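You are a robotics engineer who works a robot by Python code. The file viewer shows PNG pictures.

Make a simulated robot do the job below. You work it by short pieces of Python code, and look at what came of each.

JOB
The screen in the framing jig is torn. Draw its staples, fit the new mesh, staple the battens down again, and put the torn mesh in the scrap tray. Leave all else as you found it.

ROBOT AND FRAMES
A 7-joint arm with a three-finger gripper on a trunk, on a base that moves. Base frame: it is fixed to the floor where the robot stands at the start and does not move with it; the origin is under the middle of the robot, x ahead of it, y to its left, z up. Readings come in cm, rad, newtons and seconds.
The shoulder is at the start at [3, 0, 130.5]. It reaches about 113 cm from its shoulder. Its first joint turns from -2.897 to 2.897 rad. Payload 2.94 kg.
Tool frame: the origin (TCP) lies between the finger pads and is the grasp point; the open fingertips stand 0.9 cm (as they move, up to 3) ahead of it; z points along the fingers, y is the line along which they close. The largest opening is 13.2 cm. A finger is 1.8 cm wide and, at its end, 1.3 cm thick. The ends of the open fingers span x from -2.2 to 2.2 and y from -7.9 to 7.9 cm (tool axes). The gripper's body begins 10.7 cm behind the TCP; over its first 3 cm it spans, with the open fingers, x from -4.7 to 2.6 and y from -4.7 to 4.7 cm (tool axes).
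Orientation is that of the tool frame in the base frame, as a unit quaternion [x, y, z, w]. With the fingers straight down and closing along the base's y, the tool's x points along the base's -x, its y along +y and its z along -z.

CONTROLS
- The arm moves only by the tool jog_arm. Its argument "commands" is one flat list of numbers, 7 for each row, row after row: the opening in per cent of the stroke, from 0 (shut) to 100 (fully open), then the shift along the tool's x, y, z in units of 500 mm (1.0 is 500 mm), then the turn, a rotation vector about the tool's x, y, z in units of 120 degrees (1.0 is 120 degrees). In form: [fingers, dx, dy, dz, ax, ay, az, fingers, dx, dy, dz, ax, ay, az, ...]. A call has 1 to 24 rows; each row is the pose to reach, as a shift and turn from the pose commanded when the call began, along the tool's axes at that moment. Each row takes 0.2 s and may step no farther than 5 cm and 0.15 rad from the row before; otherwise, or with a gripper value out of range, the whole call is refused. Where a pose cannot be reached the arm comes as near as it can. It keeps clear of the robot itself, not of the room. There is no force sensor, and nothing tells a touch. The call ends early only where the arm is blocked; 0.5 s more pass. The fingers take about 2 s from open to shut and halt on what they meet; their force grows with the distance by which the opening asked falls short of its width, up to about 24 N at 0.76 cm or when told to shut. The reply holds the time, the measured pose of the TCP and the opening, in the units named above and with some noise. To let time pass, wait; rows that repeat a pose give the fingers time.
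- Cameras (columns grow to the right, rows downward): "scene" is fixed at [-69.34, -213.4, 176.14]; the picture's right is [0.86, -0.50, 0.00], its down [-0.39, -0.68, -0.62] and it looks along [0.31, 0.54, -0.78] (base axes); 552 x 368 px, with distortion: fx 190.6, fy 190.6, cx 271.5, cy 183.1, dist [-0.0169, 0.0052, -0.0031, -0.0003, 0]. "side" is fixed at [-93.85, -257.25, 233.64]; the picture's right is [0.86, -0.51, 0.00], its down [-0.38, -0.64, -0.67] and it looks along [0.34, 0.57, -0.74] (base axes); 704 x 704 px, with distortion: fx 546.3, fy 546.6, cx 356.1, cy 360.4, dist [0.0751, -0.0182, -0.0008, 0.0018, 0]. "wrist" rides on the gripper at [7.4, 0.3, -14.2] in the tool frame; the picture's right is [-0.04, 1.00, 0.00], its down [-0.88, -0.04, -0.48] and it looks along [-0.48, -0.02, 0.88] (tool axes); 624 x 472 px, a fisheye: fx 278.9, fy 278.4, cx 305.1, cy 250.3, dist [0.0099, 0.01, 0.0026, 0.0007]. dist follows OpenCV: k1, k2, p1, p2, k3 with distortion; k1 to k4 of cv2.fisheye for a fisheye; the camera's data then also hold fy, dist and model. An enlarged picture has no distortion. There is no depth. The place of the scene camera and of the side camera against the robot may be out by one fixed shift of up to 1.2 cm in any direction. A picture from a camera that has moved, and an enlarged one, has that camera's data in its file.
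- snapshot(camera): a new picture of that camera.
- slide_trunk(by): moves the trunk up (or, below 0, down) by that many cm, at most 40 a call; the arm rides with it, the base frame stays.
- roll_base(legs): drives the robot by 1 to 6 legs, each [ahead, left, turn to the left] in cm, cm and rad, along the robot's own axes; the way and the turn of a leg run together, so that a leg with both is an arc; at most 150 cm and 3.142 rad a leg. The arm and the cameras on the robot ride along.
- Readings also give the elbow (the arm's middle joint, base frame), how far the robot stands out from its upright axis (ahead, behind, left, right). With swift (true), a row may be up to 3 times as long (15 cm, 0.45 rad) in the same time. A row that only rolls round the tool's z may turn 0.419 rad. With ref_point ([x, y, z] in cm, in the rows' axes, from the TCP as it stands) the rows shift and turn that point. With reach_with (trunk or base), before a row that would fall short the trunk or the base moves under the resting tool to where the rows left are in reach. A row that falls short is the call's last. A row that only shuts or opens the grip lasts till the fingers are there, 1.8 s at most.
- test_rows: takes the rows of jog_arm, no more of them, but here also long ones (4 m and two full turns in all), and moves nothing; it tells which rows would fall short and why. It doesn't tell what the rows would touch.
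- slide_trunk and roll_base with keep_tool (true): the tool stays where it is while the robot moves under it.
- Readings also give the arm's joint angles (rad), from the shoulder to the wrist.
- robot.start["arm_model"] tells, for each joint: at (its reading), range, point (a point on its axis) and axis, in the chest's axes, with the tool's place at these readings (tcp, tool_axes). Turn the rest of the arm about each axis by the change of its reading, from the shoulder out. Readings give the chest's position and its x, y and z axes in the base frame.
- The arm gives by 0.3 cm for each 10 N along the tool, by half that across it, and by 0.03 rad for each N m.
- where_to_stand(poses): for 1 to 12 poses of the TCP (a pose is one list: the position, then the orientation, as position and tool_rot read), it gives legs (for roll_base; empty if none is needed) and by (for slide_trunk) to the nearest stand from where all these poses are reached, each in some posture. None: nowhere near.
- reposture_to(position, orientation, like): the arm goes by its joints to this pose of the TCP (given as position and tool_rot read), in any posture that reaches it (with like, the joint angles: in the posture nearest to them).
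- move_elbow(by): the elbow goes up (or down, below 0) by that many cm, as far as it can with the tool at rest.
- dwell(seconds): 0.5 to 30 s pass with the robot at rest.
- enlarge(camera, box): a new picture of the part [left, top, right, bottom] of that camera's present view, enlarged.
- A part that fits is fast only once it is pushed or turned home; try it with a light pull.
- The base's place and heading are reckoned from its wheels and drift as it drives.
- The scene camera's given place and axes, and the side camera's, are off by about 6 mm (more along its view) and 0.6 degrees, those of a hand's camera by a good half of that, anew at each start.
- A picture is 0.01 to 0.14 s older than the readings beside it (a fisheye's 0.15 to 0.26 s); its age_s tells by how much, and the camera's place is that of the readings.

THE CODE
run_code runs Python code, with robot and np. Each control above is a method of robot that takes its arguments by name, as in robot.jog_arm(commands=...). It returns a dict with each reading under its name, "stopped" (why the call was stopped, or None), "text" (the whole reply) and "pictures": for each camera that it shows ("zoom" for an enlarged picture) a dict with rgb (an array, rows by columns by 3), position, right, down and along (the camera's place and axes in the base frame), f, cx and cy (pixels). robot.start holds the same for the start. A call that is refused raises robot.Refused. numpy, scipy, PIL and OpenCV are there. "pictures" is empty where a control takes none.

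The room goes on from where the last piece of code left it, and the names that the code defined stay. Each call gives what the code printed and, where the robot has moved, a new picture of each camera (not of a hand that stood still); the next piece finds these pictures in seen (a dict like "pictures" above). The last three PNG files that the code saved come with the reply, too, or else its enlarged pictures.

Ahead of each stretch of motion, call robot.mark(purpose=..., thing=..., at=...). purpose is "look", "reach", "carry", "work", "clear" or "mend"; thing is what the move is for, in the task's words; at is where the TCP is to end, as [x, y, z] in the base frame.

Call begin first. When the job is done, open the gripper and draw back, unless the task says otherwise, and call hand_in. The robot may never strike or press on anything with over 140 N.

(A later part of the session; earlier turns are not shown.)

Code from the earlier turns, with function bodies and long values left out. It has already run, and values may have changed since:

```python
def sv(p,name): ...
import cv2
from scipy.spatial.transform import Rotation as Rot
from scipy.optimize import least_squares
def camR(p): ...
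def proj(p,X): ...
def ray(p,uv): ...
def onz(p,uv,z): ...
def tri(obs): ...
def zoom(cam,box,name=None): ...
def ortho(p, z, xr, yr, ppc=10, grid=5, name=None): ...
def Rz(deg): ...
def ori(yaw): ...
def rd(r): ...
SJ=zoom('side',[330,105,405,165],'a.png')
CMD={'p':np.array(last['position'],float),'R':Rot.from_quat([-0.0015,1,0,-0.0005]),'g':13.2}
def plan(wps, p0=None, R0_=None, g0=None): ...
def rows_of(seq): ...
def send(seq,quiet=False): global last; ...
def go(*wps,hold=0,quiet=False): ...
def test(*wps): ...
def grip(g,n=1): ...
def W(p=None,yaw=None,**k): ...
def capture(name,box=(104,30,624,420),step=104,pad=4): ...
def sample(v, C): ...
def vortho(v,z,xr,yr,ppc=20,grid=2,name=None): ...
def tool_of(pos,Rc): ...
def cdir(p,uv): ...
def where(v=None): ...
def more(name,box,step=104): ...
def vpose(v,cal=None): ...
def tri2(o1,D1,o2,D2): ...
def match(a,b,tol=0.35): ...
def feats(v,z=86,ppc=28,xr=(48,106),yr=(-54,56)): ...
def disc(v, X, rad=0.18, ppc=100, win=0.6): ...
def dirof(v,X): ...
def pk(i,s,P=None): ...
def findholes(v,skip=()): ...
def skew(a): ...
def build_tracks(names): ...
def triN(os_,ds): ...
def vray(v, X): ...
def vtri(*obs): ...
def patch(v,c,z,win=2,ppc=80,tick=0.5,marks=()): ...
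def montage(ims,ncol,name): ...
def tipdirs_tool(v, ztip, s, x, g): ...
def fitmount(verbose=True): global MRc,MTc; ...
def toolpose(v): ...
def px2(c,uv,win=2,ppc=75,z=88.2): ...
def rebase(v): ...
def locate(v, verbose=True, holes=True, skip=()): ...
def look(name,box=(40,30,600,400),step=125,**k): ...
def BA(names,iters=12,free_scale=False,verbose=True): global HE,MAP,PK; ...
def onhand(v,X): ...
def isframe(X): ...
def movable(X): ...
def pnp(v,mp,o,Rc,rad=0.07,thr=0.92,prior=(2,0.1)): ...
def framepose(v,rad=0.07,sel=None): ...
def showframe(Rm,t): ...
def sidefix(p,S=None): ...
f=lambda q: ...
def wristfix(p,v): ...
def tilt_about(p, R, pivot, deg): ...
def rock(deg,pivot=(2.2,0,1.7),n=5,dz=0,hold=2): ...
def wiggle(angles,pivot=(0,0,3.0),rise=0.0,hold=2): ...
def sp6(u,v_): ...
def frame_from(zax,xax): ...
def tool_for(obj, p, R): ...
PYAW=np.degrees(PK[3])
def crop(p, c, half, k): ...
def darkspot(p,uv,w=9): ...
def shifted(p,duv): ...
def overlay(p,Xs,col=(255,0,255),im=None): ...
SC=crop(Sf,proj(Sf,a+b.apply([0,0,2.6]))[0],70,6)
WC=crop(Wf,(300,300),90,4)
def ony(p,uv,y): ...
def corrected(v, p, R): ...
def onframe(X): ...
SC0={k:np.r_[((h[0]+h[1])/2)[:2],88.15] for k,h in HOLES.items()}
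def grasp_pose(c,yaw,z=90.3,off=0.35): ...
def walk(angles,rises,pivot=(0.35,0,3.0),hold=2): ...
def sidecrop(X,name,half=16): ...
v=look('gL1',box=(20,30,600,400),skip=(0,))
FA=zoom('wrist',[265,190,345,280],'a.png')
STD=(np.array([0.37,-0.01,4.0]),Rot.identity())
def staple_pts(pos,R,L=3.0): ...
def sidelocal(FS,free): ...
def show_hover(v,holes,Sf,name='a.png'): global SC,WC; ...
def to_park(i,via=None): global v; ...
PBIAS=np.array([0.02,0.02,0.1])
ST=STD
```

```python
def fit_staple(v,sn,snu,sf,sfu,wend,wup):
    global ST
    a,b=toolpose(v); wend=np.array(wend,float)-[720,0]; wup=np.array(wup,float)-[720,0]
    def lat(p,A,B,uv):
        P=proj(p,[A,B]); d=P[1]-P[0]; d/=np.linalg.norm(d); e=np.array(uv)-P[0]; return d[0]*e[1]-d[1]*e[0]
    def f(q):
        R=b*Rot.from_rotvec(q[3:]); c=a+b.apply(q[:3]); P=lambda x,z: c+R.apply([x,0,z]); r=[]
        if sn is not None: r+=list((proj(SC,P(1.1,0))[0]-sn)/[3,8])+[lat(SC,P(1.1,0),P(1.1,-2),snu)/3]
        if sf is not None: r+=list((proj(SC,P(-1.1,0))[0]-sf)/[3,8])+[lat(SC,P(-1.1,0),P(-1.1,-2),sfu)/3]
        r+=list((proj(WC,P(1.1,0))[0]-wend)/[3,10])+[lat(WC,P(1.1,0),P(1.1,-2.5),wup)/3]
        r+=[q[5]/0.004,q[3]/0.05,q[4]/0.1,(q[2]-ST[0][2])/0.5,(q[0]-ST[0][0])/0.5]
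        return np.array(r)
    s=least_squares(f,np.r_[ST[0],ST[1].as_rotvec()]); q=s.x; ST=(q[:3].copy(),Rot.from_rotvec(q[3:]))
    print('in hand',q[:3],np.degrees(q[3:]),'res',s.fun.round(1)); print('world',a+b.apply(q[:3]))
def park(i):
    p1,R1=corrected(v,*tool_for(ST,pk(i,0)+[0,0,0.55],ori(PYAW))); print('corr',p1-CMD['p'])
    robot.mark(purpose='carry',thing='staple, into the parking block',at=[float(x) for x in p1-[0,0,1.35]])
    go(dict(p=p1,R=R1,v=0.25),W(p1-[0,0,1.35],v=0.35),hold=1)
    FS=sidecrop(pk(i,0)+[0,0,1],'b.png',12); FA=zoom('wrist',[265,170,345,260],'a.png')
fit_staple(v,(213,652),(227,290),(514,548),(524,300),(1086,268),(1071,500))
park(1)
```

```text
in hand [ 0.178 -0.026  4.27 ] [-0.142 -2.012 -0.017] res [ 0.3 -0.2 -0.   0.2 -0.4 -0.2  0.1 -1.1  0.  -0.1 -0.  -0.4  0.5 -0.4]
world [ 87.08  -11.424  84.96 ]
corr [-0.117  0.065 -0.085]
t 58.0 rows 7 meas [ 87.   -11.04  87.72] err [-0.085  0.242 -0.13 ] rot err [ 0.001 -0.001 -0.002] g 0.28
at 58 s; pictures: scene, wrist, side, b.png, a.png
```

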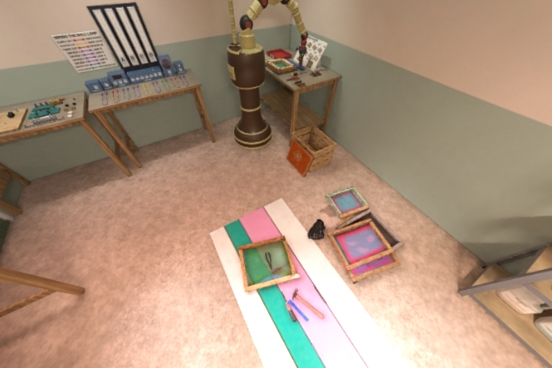

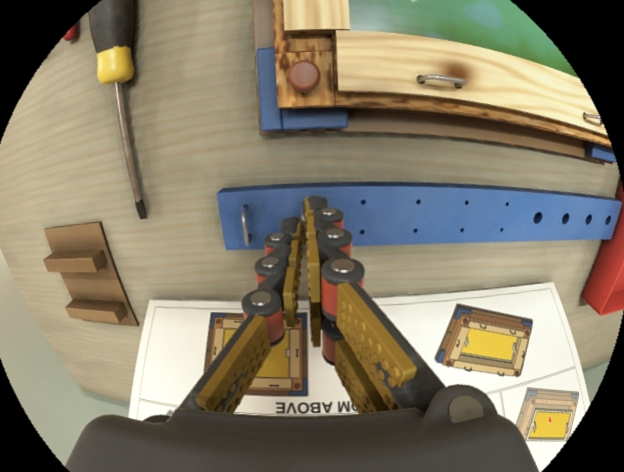

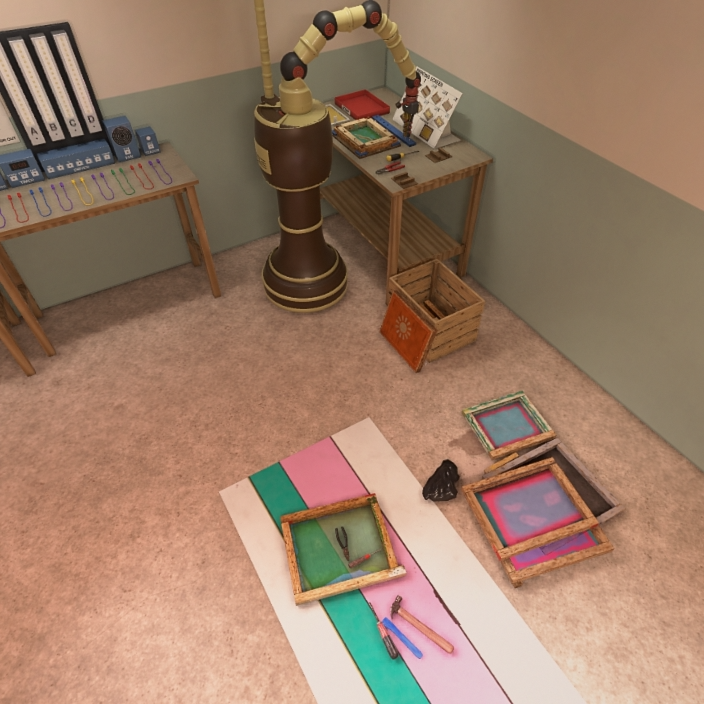

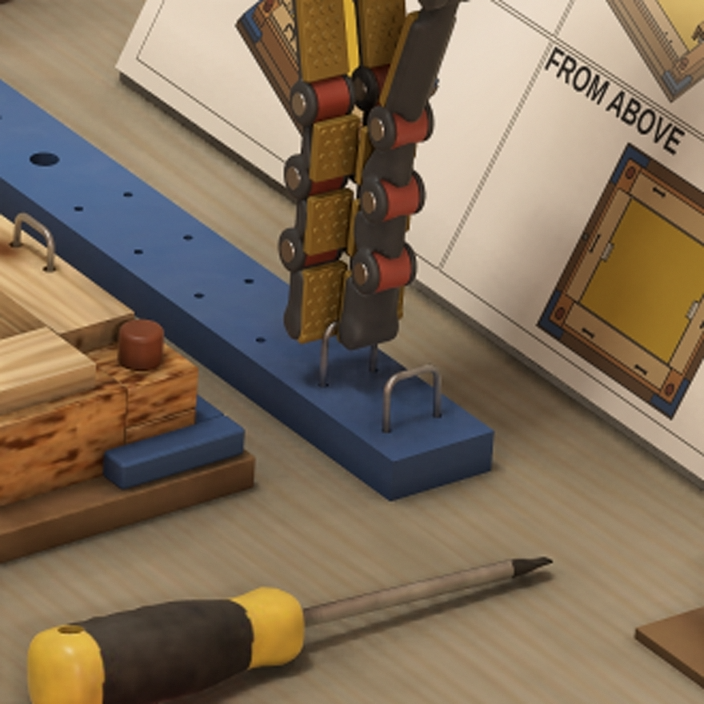

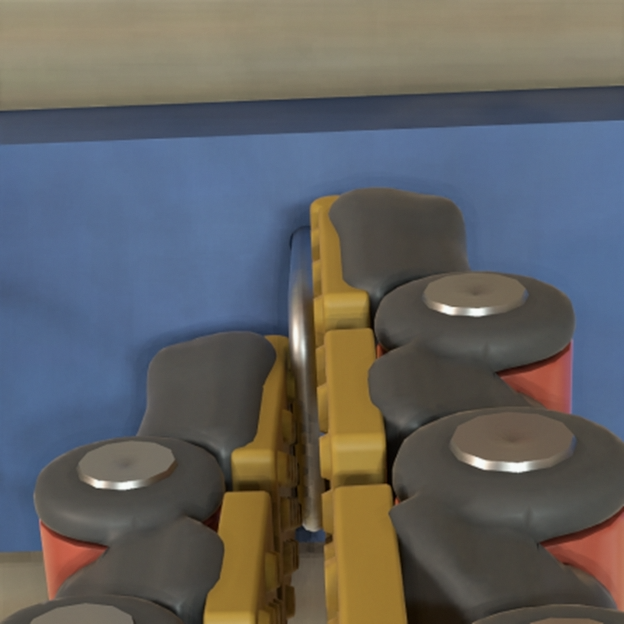

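```python
tf=np.array([0.11,0.07,0])
def to_staple(k,yaw,skip):
    global v,FA
    robot.mark(purpose='clear',thing='staple in the parking block',at=[float(x) for x in CMD['p']+[0,0,2]])
    grip(1.5,1)
    pg,Rg=grasp_pose(onframe(SC0[k]),yaw+0.5); p0=CMD['p'].copy()
    robot.mark(purpose='reach',thing='staple of a long batten',at=[float(x) for x in pg])
    go(W(p0+[0,0,2.2],v=1.6),W([p0[0]-0.8,p0[1],93.6],v=3,r=2.5),dict(p=pg+[0,0,3.2],R=Rg,v=4.5,r=1.5),dict(p=pg,R=Rg,v=1.2),hold=2)
    v=look('g'+k+'0',box=(20,30,600,400),skip=skip)
    FA=zoom('wrist',[265,190,345,280],'a.png'); sidecrop(np.r_[pg[:2],88],'b.png')
def intool(uv,z,p=None):
    d=MRc.T@cdir(p or FA,uv); return MTc+d*(z-MTc[2])/d[2]
to_staple('FR',-90,(0,1))
```

```text
t 59.0 rows 1 meas [ 86.97 -11.05  87.75] err [-0.115  0.232 -0.1  ] rot err [-0.001  0.003 -0.002] g 1.48
t 63.1 rows 20 meas [77.65 -3.92 90.25] err [-0.054  0.298 -0.05 ] rot err [-0.003  0.006 -0.002] g 1.48
gFR0 15 tiles 30.2 s
loc: n 11 inl 0 holes 11 med 0.00078 TCP [77.631 -4.227 90.246] cmd err [-0.073 -0.01  -0.054] rot err [-0.     0.004 -0.002] vs reading [ 0.129 -0.264 -0.079]
at 63 s; pictures: scene, wrist, side, a.png, b.png
```

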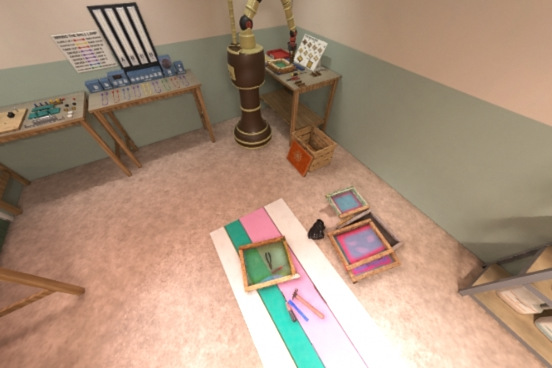

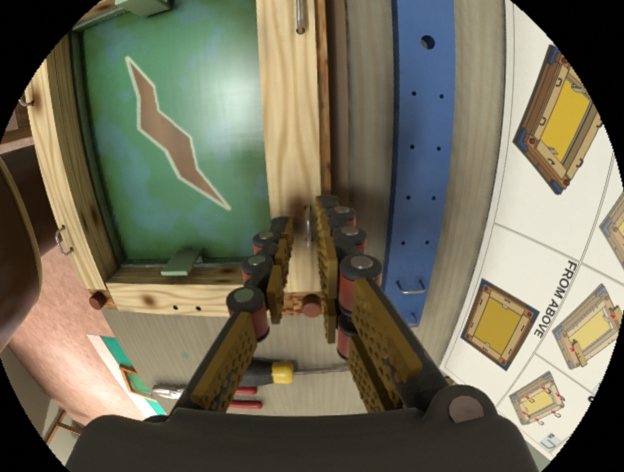

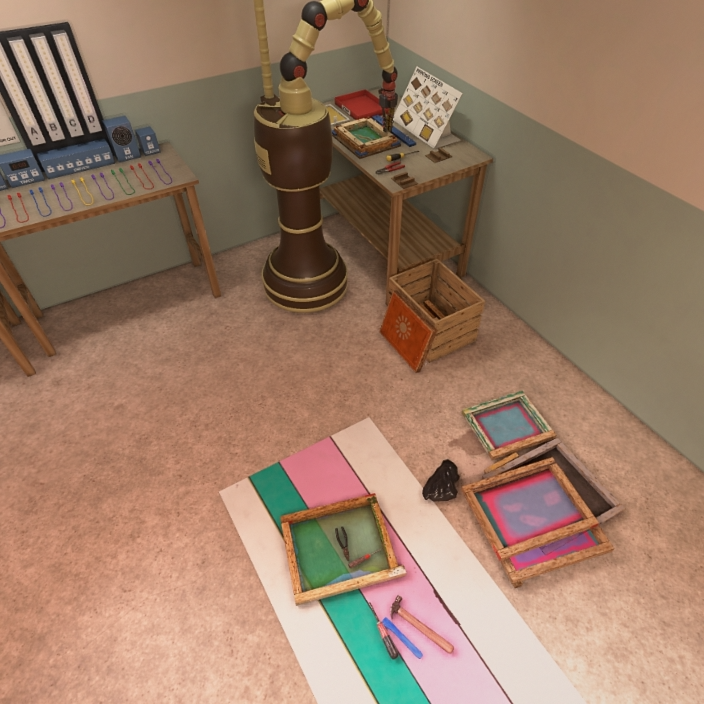

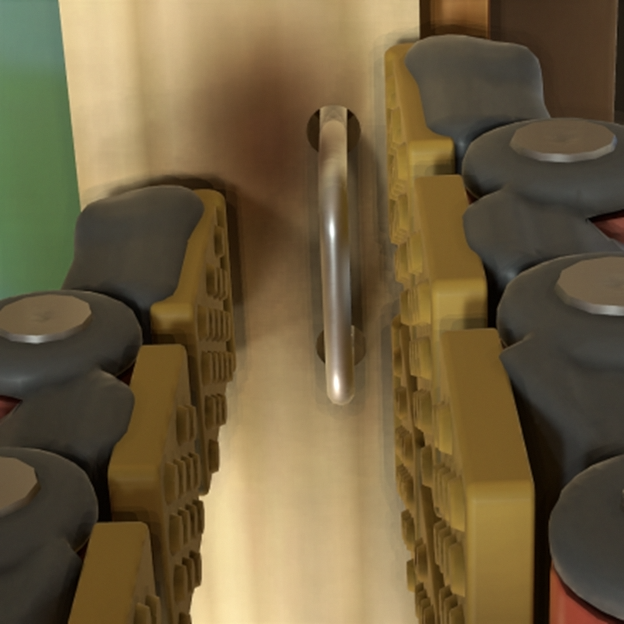

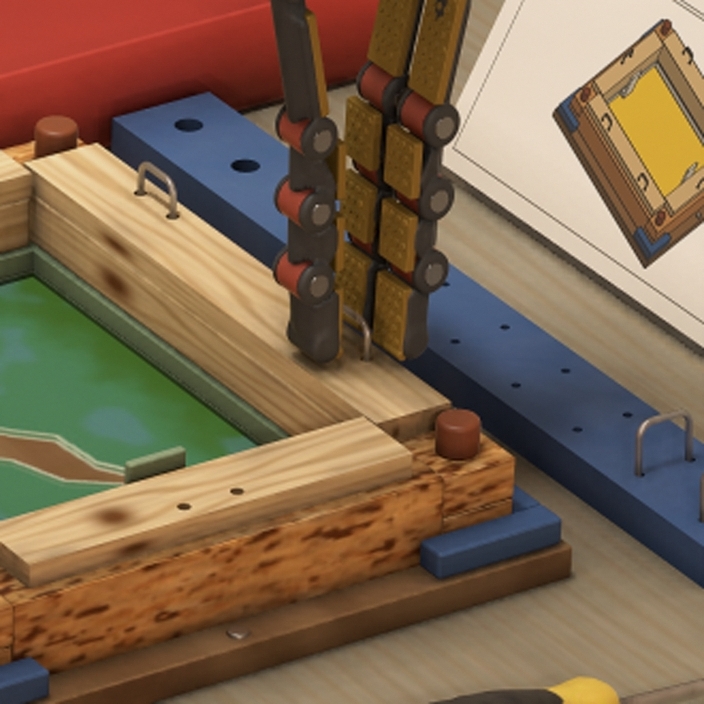

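```python
def centre(uv,hole,dz=-0.08):
    q=intool(uv,0.9); h=intool(hole,2.12); print('crown',q,'near hole',h)
    d=CMD['R'].apply([np.clip(h[0]-1.45,-0.4,0.4),q[1]+0.01,0])+[0,0,dz]
    send([(CMD['p']+d*0.6,CMD['R'],1.3),(CMD['p']+d,CMD['R'],1.0)])
def loosen(name):
    robot.mark(purpose='work',thing='staple, rock it out',at=[float(x) for x in CMD['p']+[0,0,0.9]])
    grip(0,1)
    walk([0,-3,-5,-5,0,5,5,0,-5,-5,0,5,5,0],[0.25,0.45,0.5,0.55,0.6,0.65,0.7,0.75,0.8,0.85,0.85,0.85,0.85,0.85],hold=1)
    FA=zoom('wrist',[265,190,345,280],'a.png'); zoom('side',[328,100,408,170],'b.png'); sidecrop(np.r_[CMD['p'][:2],88],'c.png')
centre((336,250),(333,131))
loosen('FR')
```

```text
crown [0.789 0.257 0.9  ] near hole [1.433 0.255 2.12 ]
t 64.1 rows 2 meas [77.9  -3.83 90.19] err [-0.071  0.403 -0.03 ] rot err [-0.003  0.006 -0.002] g 0.98
t 65.1 rows 1 meas [77.93 -3.96 90.08] err [-0.041  0.273 -0.14 ] rot err [-0.001  0.004 -0.003] g 0.22
t 68.3 rows 15 meas [78.   -4.06 90.79] err [ 0.029  0.173 -0.28 ] rot err [ 0.001  0.001 -0.003] g 0.22
at 68 s; pictures: scene, wrist, side, a.png, b.png, c.png
```

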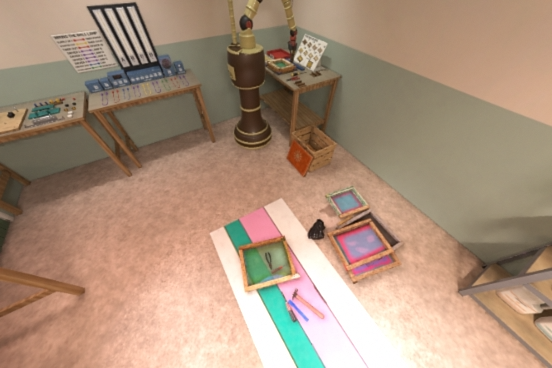

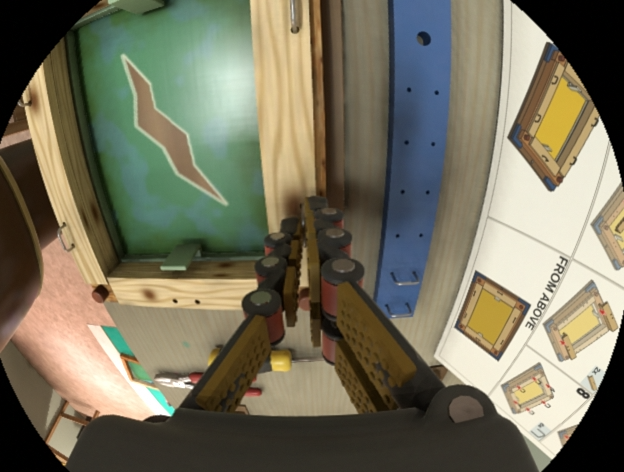

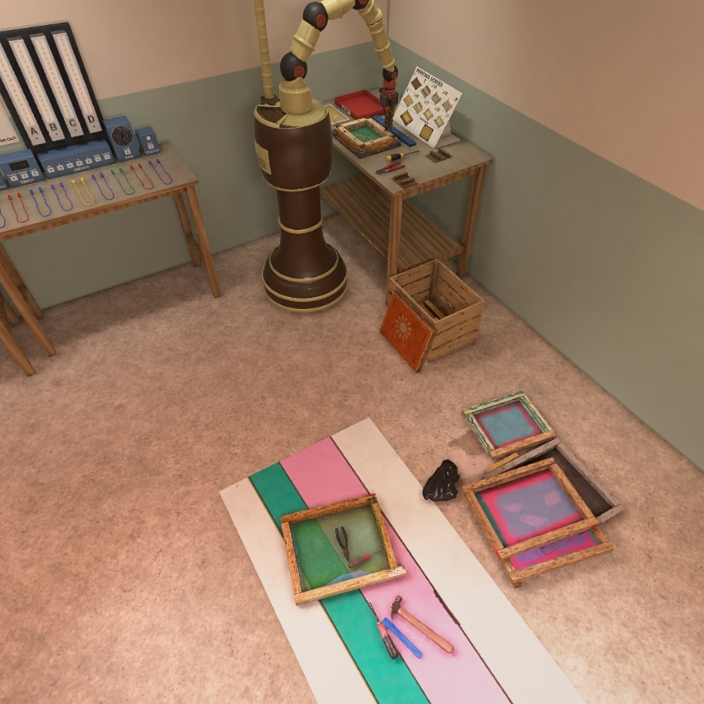

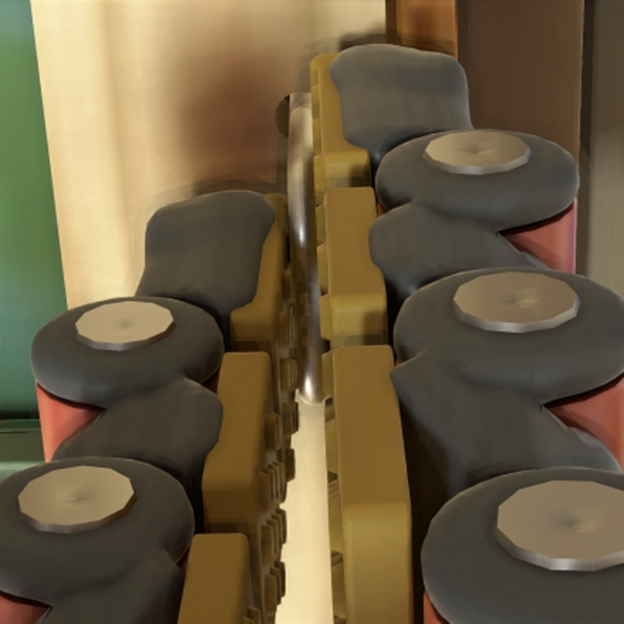

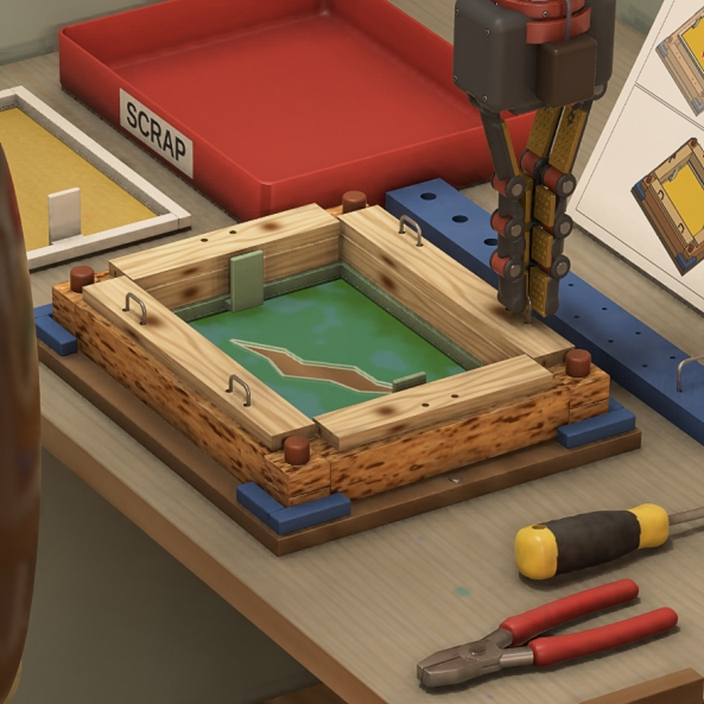

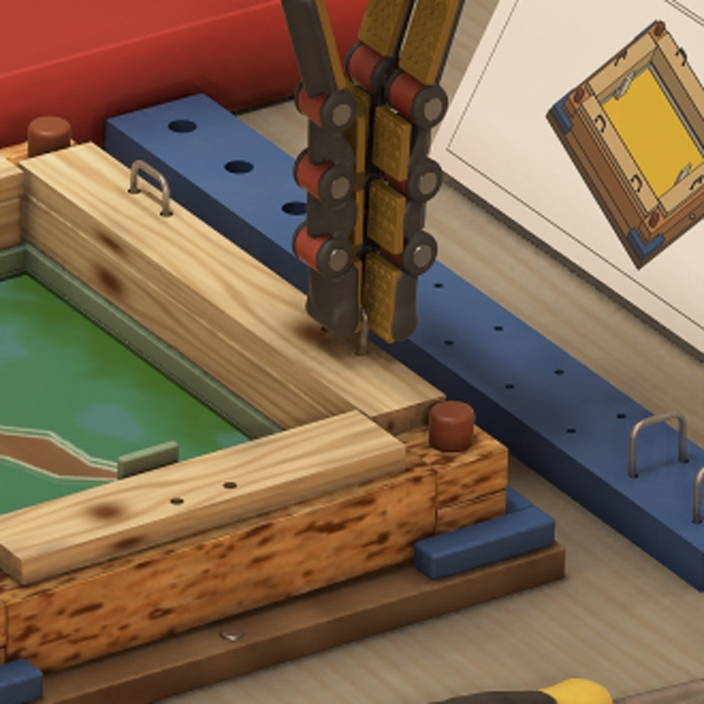

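```python
REFJ=SJ
def frame_lift(verbose=True):
    P=zoom('side',[330,105,405,165]); out={}
    for k,(u,v_) in dict(NR=(296,460),FR=(596,372),NL=(66,275),FL=(357,192)).items():
        T=np.asarray(REFJ['rgb']).astype(np.float32)[v_-20:v_+18,u-20:u+20]; S=np.asarray(P['rgb']).astype(np.float32)[v_-45:v_+28,u-30:u+30]
        r=cv2.matchTemplate(S,T,cv2.TM_CCOEFF_NORMED); j,i=np.unravel_index(r.argmax(),r.shape)
        sub=lambda a,b,c: 0.5*(a-c)/(a-2*b+c)
        dj=sub(*r[j-1:j+2,i]) if 0<j<r.shape[0]-1 else 0
        out[k]=round(float((25-j-dj)/13.7),2) if r.max()>0.7 else None
    if verbose: print('peg lift',out)
    return out
frame_lift()
walk([-5,-7,-7,0,7,7,0,-7,-7,0,7,7,0],np.linspace(0,0.15,13),hold=1)
frame_lift()
FA=zoom('wrist',[265,190,345,280],'a.png'); sidecrop(np.r_[CMD['p'][:2],88],'c.png')
```

```text
peg lift {'NR': 0.01, 'FR': 0.37, 'NL': -0.0, 'FL': 0.09}
t 71.4 rows 14 meas [77.93 -4.06 91.05] err [-0.041  0.173 -0.17 ] rot err [-0.003  0.006 -0.004] g 0.22
peg lift {'NR': -0.01, 'FR': -0.0, 'NL': -0.01, 'FL': -0.0}
at 71 s; pictures: scene, wrist, side, a.png, c.png
```

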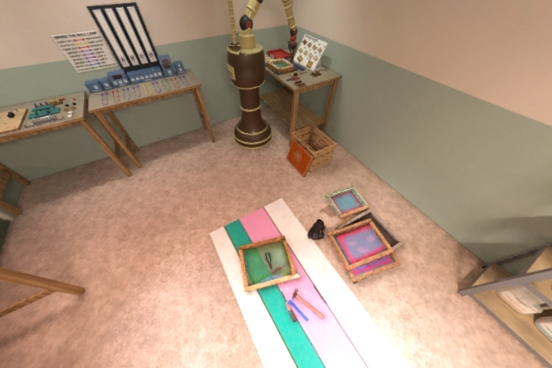

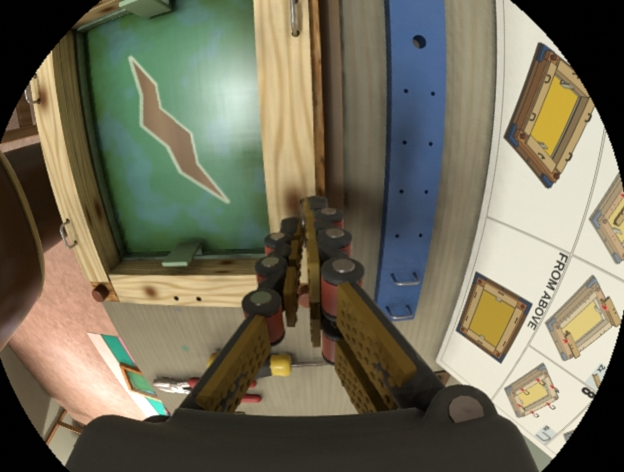

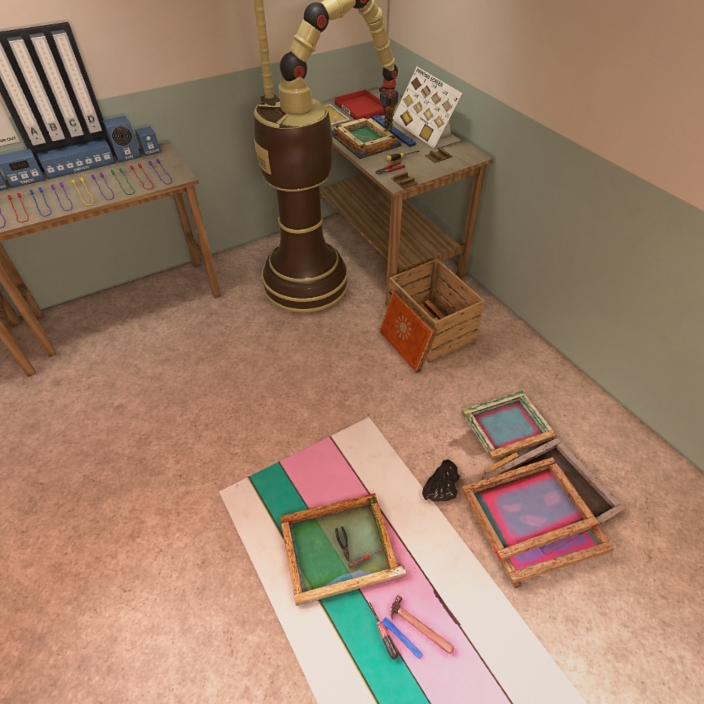

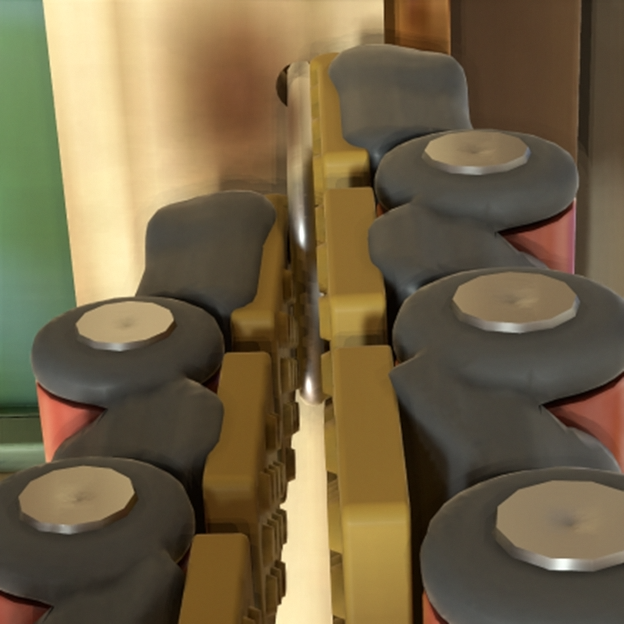

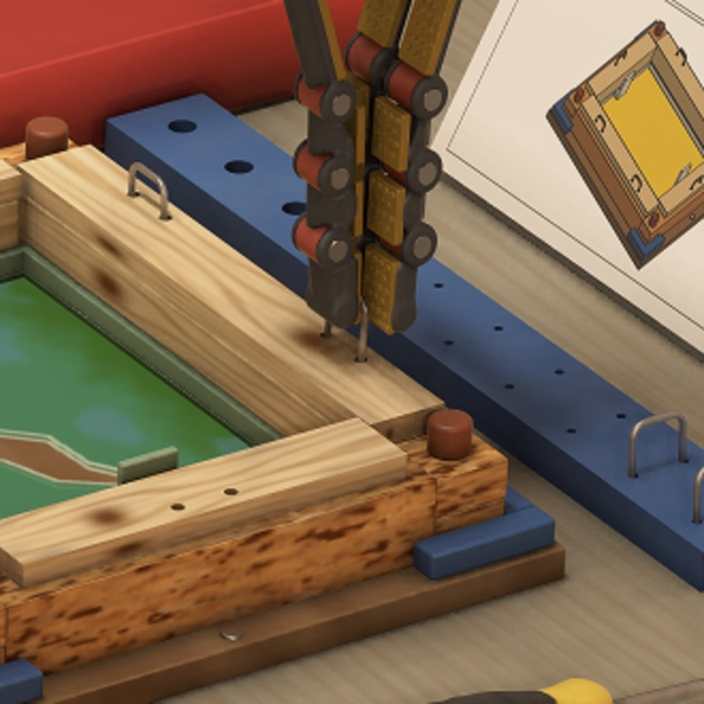

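```python
STD=(np.array([0.35,-0.02,4.15]),Rot.identity())
def drawout(i):
    global ST
    robot.mark(purpose='work',thing='staple, draw it',at=[float(x) for x in CMD['p']+[0,0,0.7]])
    go(W(CMD['p']+[0,0,0.7],v=0.4))
    L=frame_lift()
    if max(x or 0 for x in L.values())>0.15: sidecrop(np.r_[CMD['p'][:2],88],'c.png'); print('frame is up'); return
    ST=STD; to_park(i)
drawout(2)
```

```text
t 72.8 rows 4 meas [78.   -4.1  91.72] err [ 0.029  0.133 -0.2  ] rot err [ 0.001  0.001 -0.003] g 0.22
peg lift {'NR': -0.01, 'FR': 0.01, 'NL': -0.01, 'FL': 0.0}
t 76.8 rows 20 meas [87.18 -7.34 89.32] err [ 0.019 -0.003 -0.114] rot err [-0.     0.002 -0.003] g 0.22
p2 15 tiles 28.8 s
loc: n 41 inl 13 holes 10 med 0.00131 TCP [87.126 -7.405 89.413] cmd err [-0.035 -0.068 -0.022] rot err [-0.     0.002 -0.002] vs reading [ 0.072 -0.019  0.069]
side shift [-0.839 -0.559] 6
pred side [[193.0, 625.0], [212.0, 304.0], [493.0, 534.0], [505.0, 342.0]] wrist [[1088.0, 227.0], [1076.0, 509.0]]
at 77 s; pictures: scene, wrist, side, a.png
```

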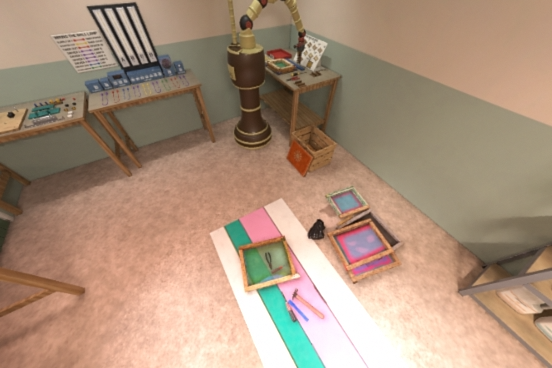

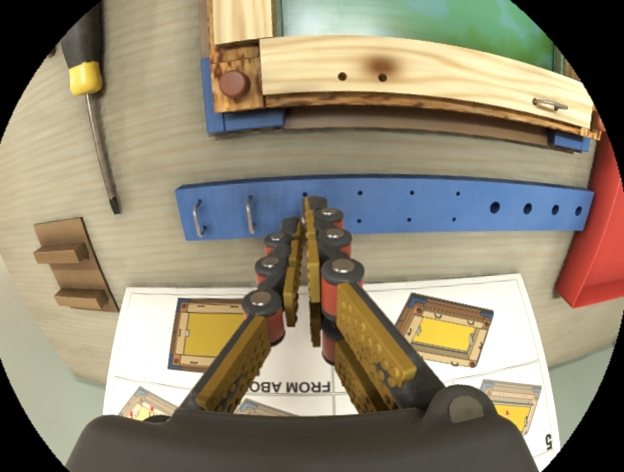

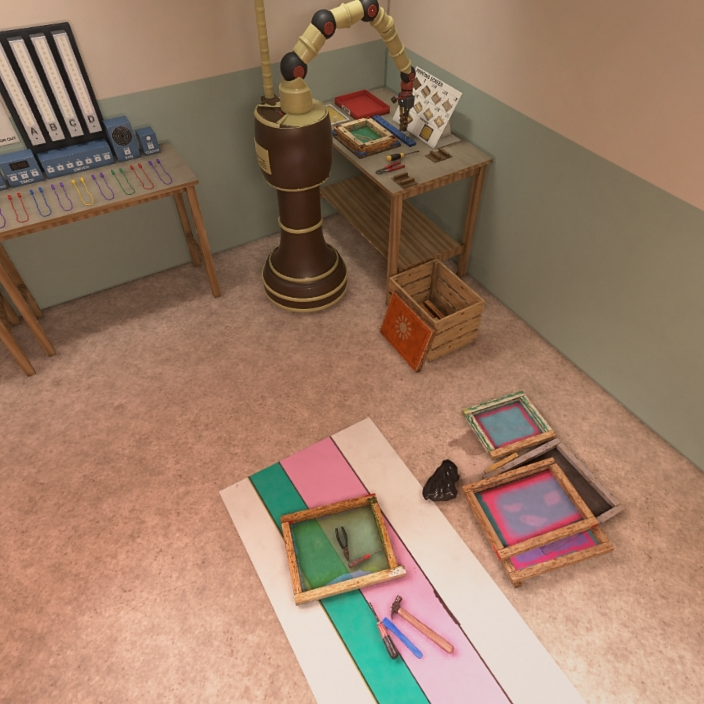

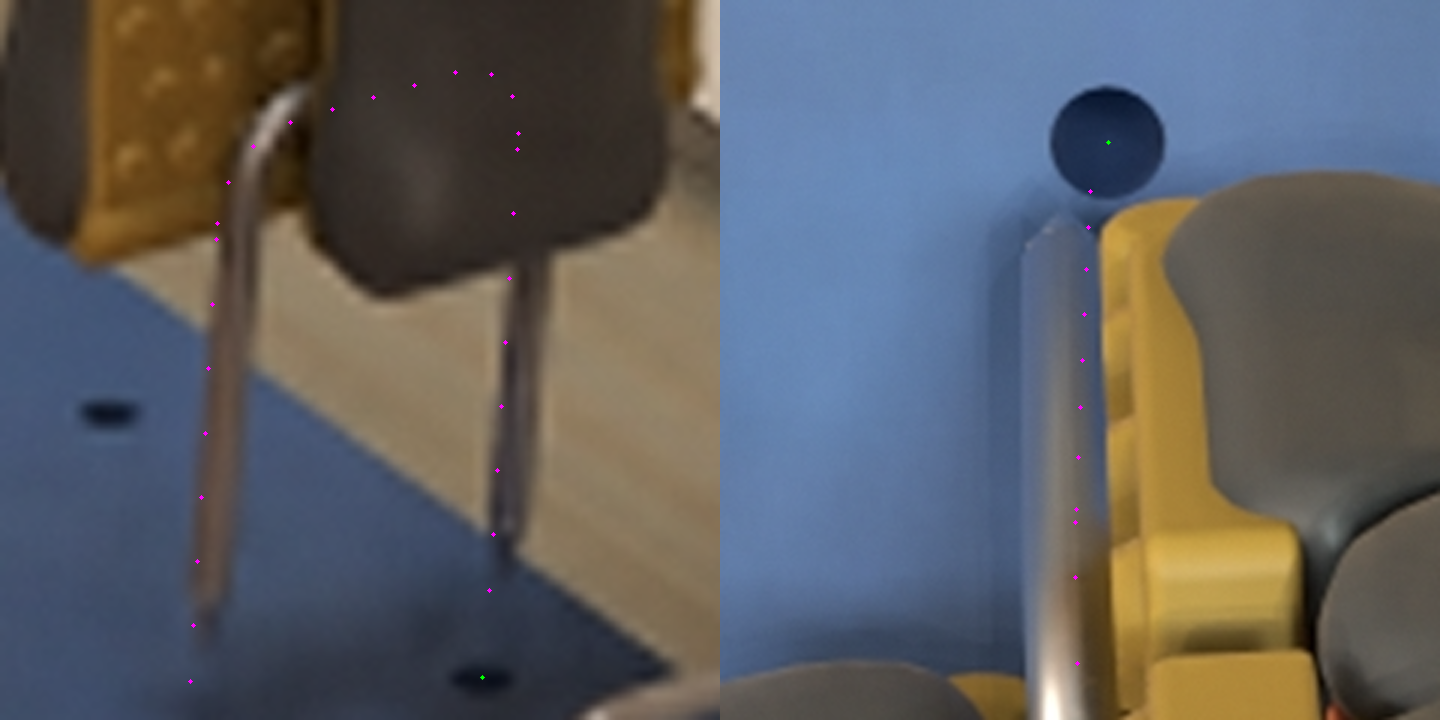

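```python
fit_staple(v,(208,608),(236,270),(507,530),(527,290),(1061,258),(1067,500))
park(2)
```

```text
in hand [ 0.303 -0.101  4.063] [ 1.341  2.421 -0.003] res [ 0.2 -0.1  0.2 -0.1  0.1 -0.1  0.1 -0.  -0.1 -0.   0.5  0.4 -0.2 -0.1]
world [86.814 -7.508 85.351]
corr [-0.204  0.033 -0.455]
t 78.7 rows 9 meas [86.89 -7.16 87.58] err [-0.068  0.144 -0.049] rot err [-0.002  0.     0.005] g 0.22
at 79 s; pictures: scene, wrist, side, b.png, a.png
```

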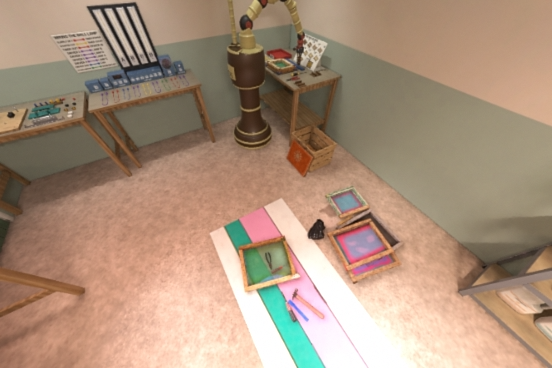

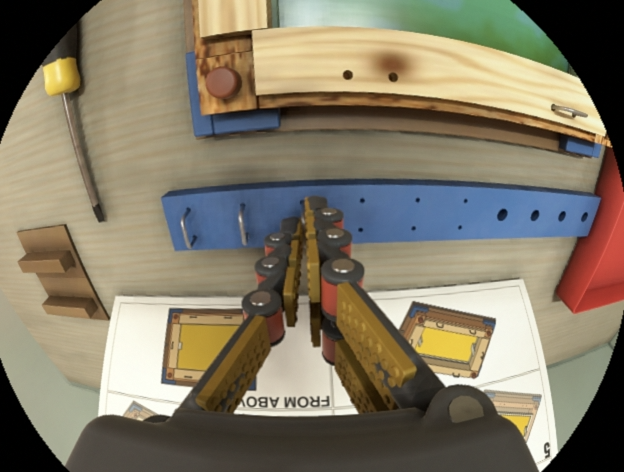

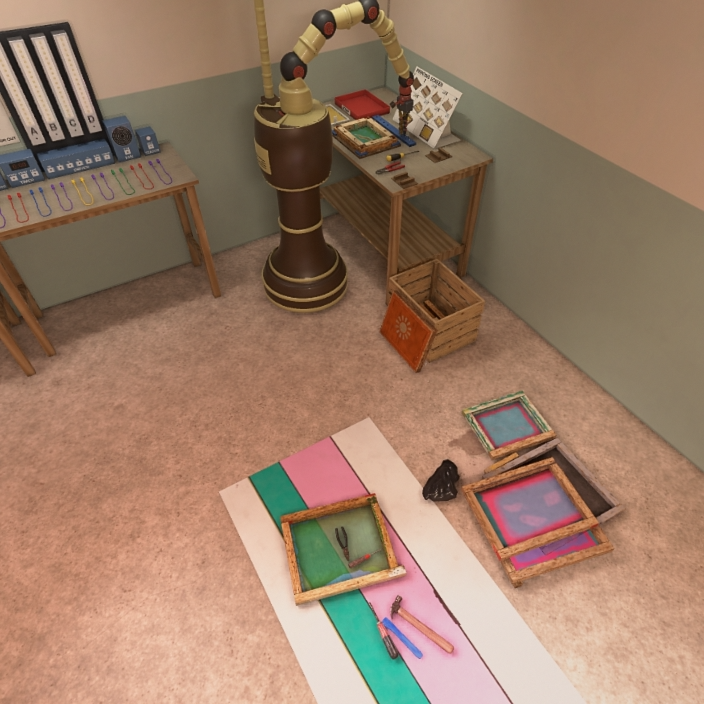

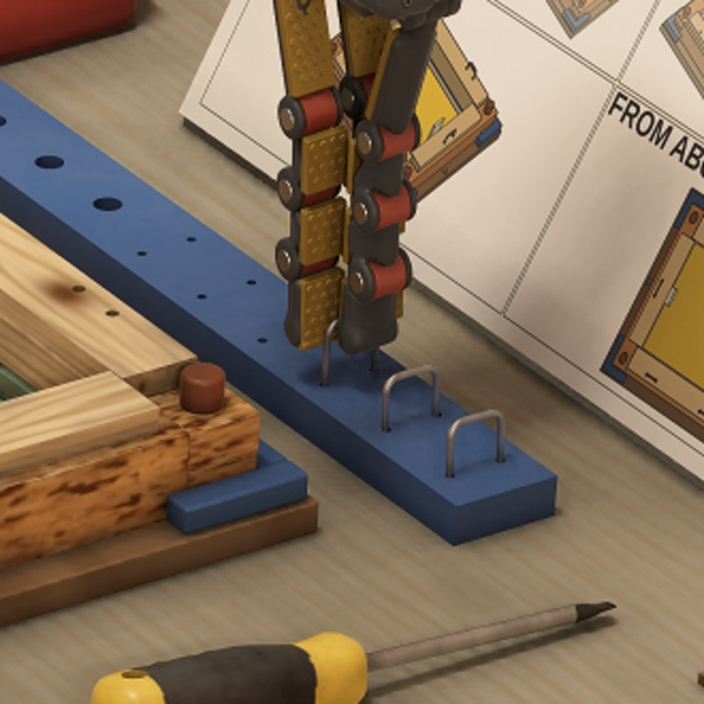

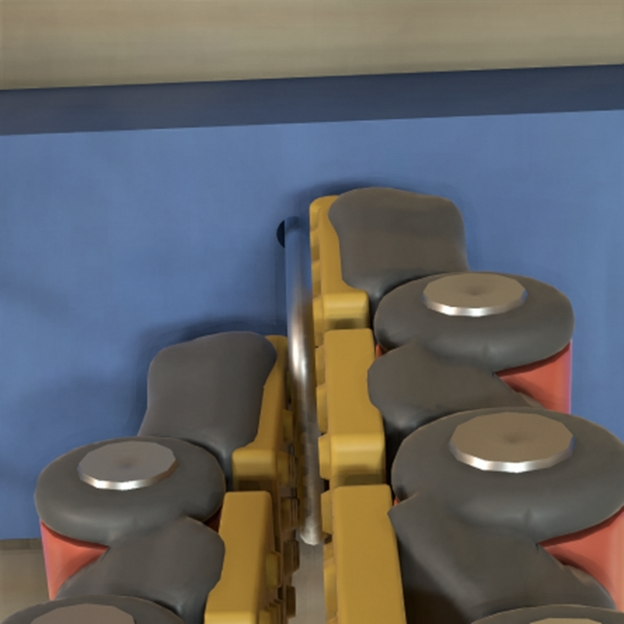

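```python
tf=np.array([0.32,0.05,0])
to_staple('FL',-90,(0,1,2))
```

```text
t 79.7 rows 1 meas [86.93 -7.14 87.53] err [-0.028  0.164 -0.099] rot err [-0.004  0.002  0.005] g 1.48
t 84.0 rows 21 meas [77.75  8.87 90.19] err [-0.055  0.235 -0.11 ] rot err [ 0.003  0.    -0.   ] g 1.48
gFL0 15 tiles 24.0 s
loc: n 7 inl 1 holes 9 med 0.00047 TCP [77.766  8.53  90.25 ] cmd err [-0.038 -0.106 -0.05 ] rot err [ 0.003  0.001 -0.001] vs reading [ 0.129 -0.378  0.133]
at 84 s; pictures: scene, wrist, side, a.png, b.png
```

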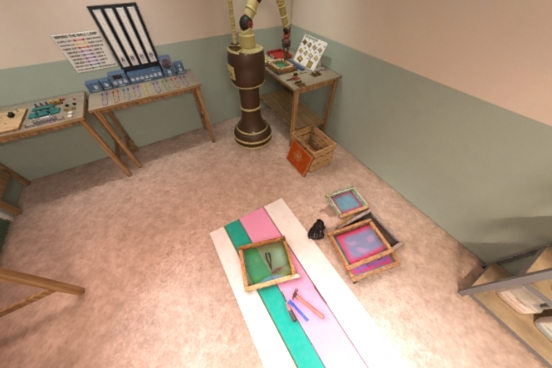

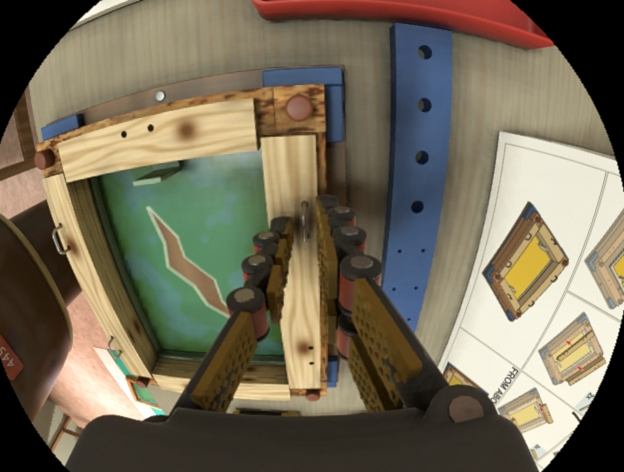

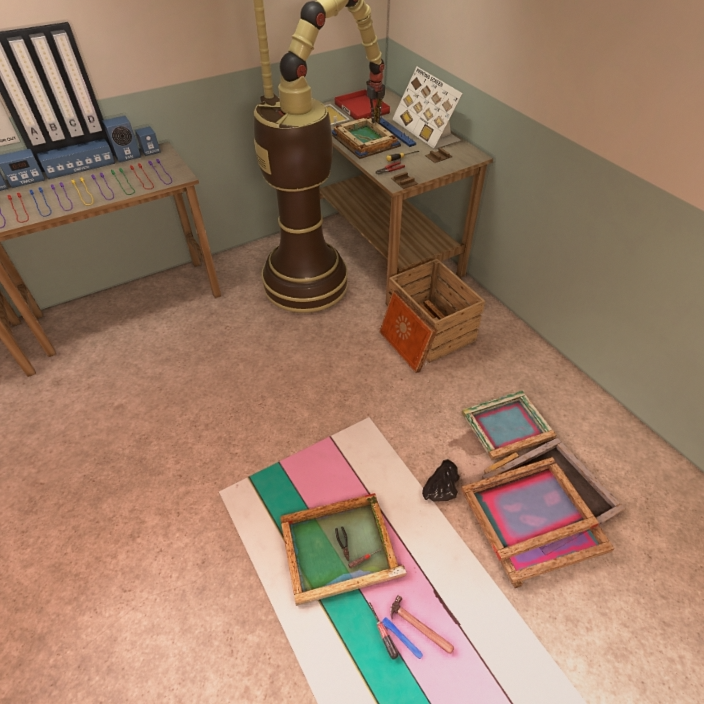

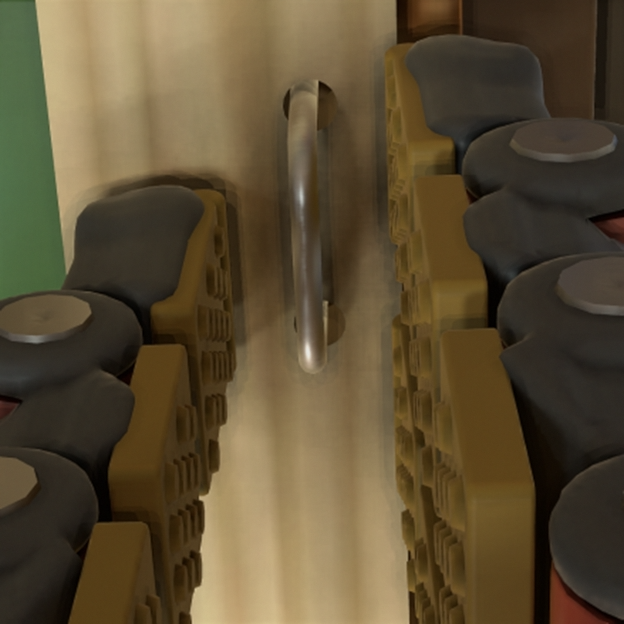

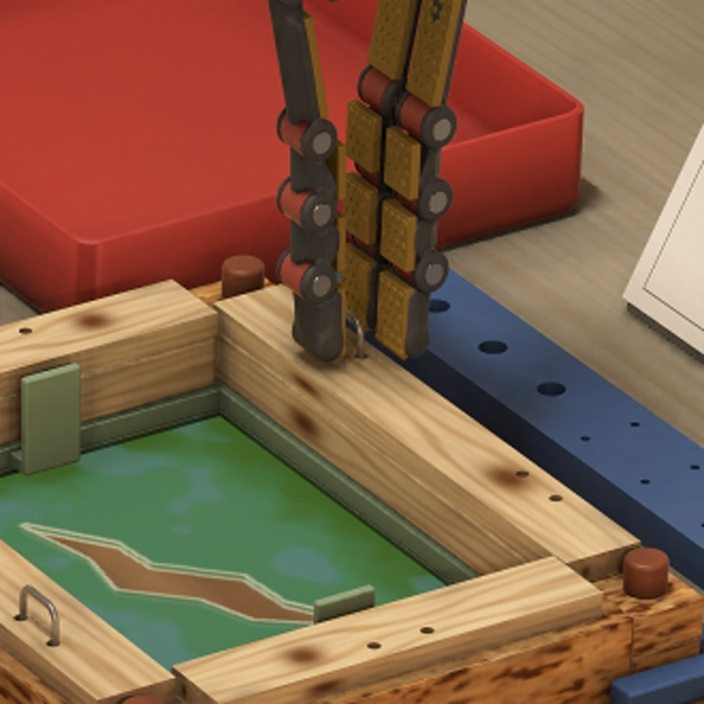

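```python
def loosen(i):
    robot.mark(purpose='work',thing='staple, rock it out',at=[float(x) for x in CMD['p']+[0,0,1.0]])
    grip(0,1)
    walk([0,-4,-7,-7,0,7,7,0,-7,-7,0,7,7,0],[0.3,0.5,0.6,0.65,0.7,0.75,0.8,0.85,0.9,0.95,1.0,1.0,1.0,1.0],hold=0)
    for n in range(3):
        L=frame_lift()
        if max(x or 0 for x in L.values())<0.12: return drawout(i)
        walk([-5,-7,-7,0,7,7,0],np.zeros(7),hold=0)
    frame_lift(); sidecrop(np.r_[CMD['p'][:2],88],'c.png')
centre((308,230),(308,104))
loosen(3)
```

```text
crown [0.986 0.023 0.9  ] near hole [1.697 0.04  2.12 ]
t 85.4 rows 2 meas [77.8   9.21 90.16] err [-0.036  0.327 -0.06 ] rot err [-0.001  0.004 -0.003] g 0.47
t 86.2 rows 1 meas [77.77  9.19 90.11] err [-0.066  0.307 -0.11 ] rot err [-0.003  0.006 -0.003] g 0.24
t 89.4 rows 14 meas [77.79  9.07 91.1 ] err [-0.046  0.187 -0.12 ] rot err [ 0.006  0.003 -0.002] g 0.24
peg lift {'NR': -0.0, 'FR': -0.01, 'NL': 0.02, 'FL': 0.17}
t 91.2 rows 7 meas [77.86  9.14 91.25] err [0.024 0.257 0.03 ] rot err [ 0.004  0.004 -0.002] g 0.24
peg lift {'NR': -0.0, 'FR': -0.02, 'NL': -0.01, 'FL': -0.03}
t 92.3 rows 4 meas [77.76  9.16 91.98] err [-0.076  0.277  0.06 ] rot err [-0.001  0.004 -0.   ] g 0.24
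peg lift {'NR': -0.0, 'FR': -0.01, 'NL': -0.01, 'FL': -0.01}
t 96.5 rows 20 meas [87.21 -3.11 89.32] err [ 0.07   0.227 -0.114] rot err [-0.006 -0.002 -0.003] g 0.24
p3 15 tiles 28.2 s
loc: n 27 inl 7 holes 8 med 0.00133 TCP [87.173 -3.325 89.349] cmd err [ 0.033  0.012 -0.085] rot err [-0.005  0.001 -0.004] vs reading [0.115 0.08  0.005]
side shift [-0.597 -0.576] 4
pred side [[198.0, 625.0], [214.0, 304.0], [497.0, 535.0], [507.0, 344.0]] wrist [[1088.0, 227.0], [1076.0, 509.0]]
at 96 s; pictures: scene, wrist, side, a.png
```

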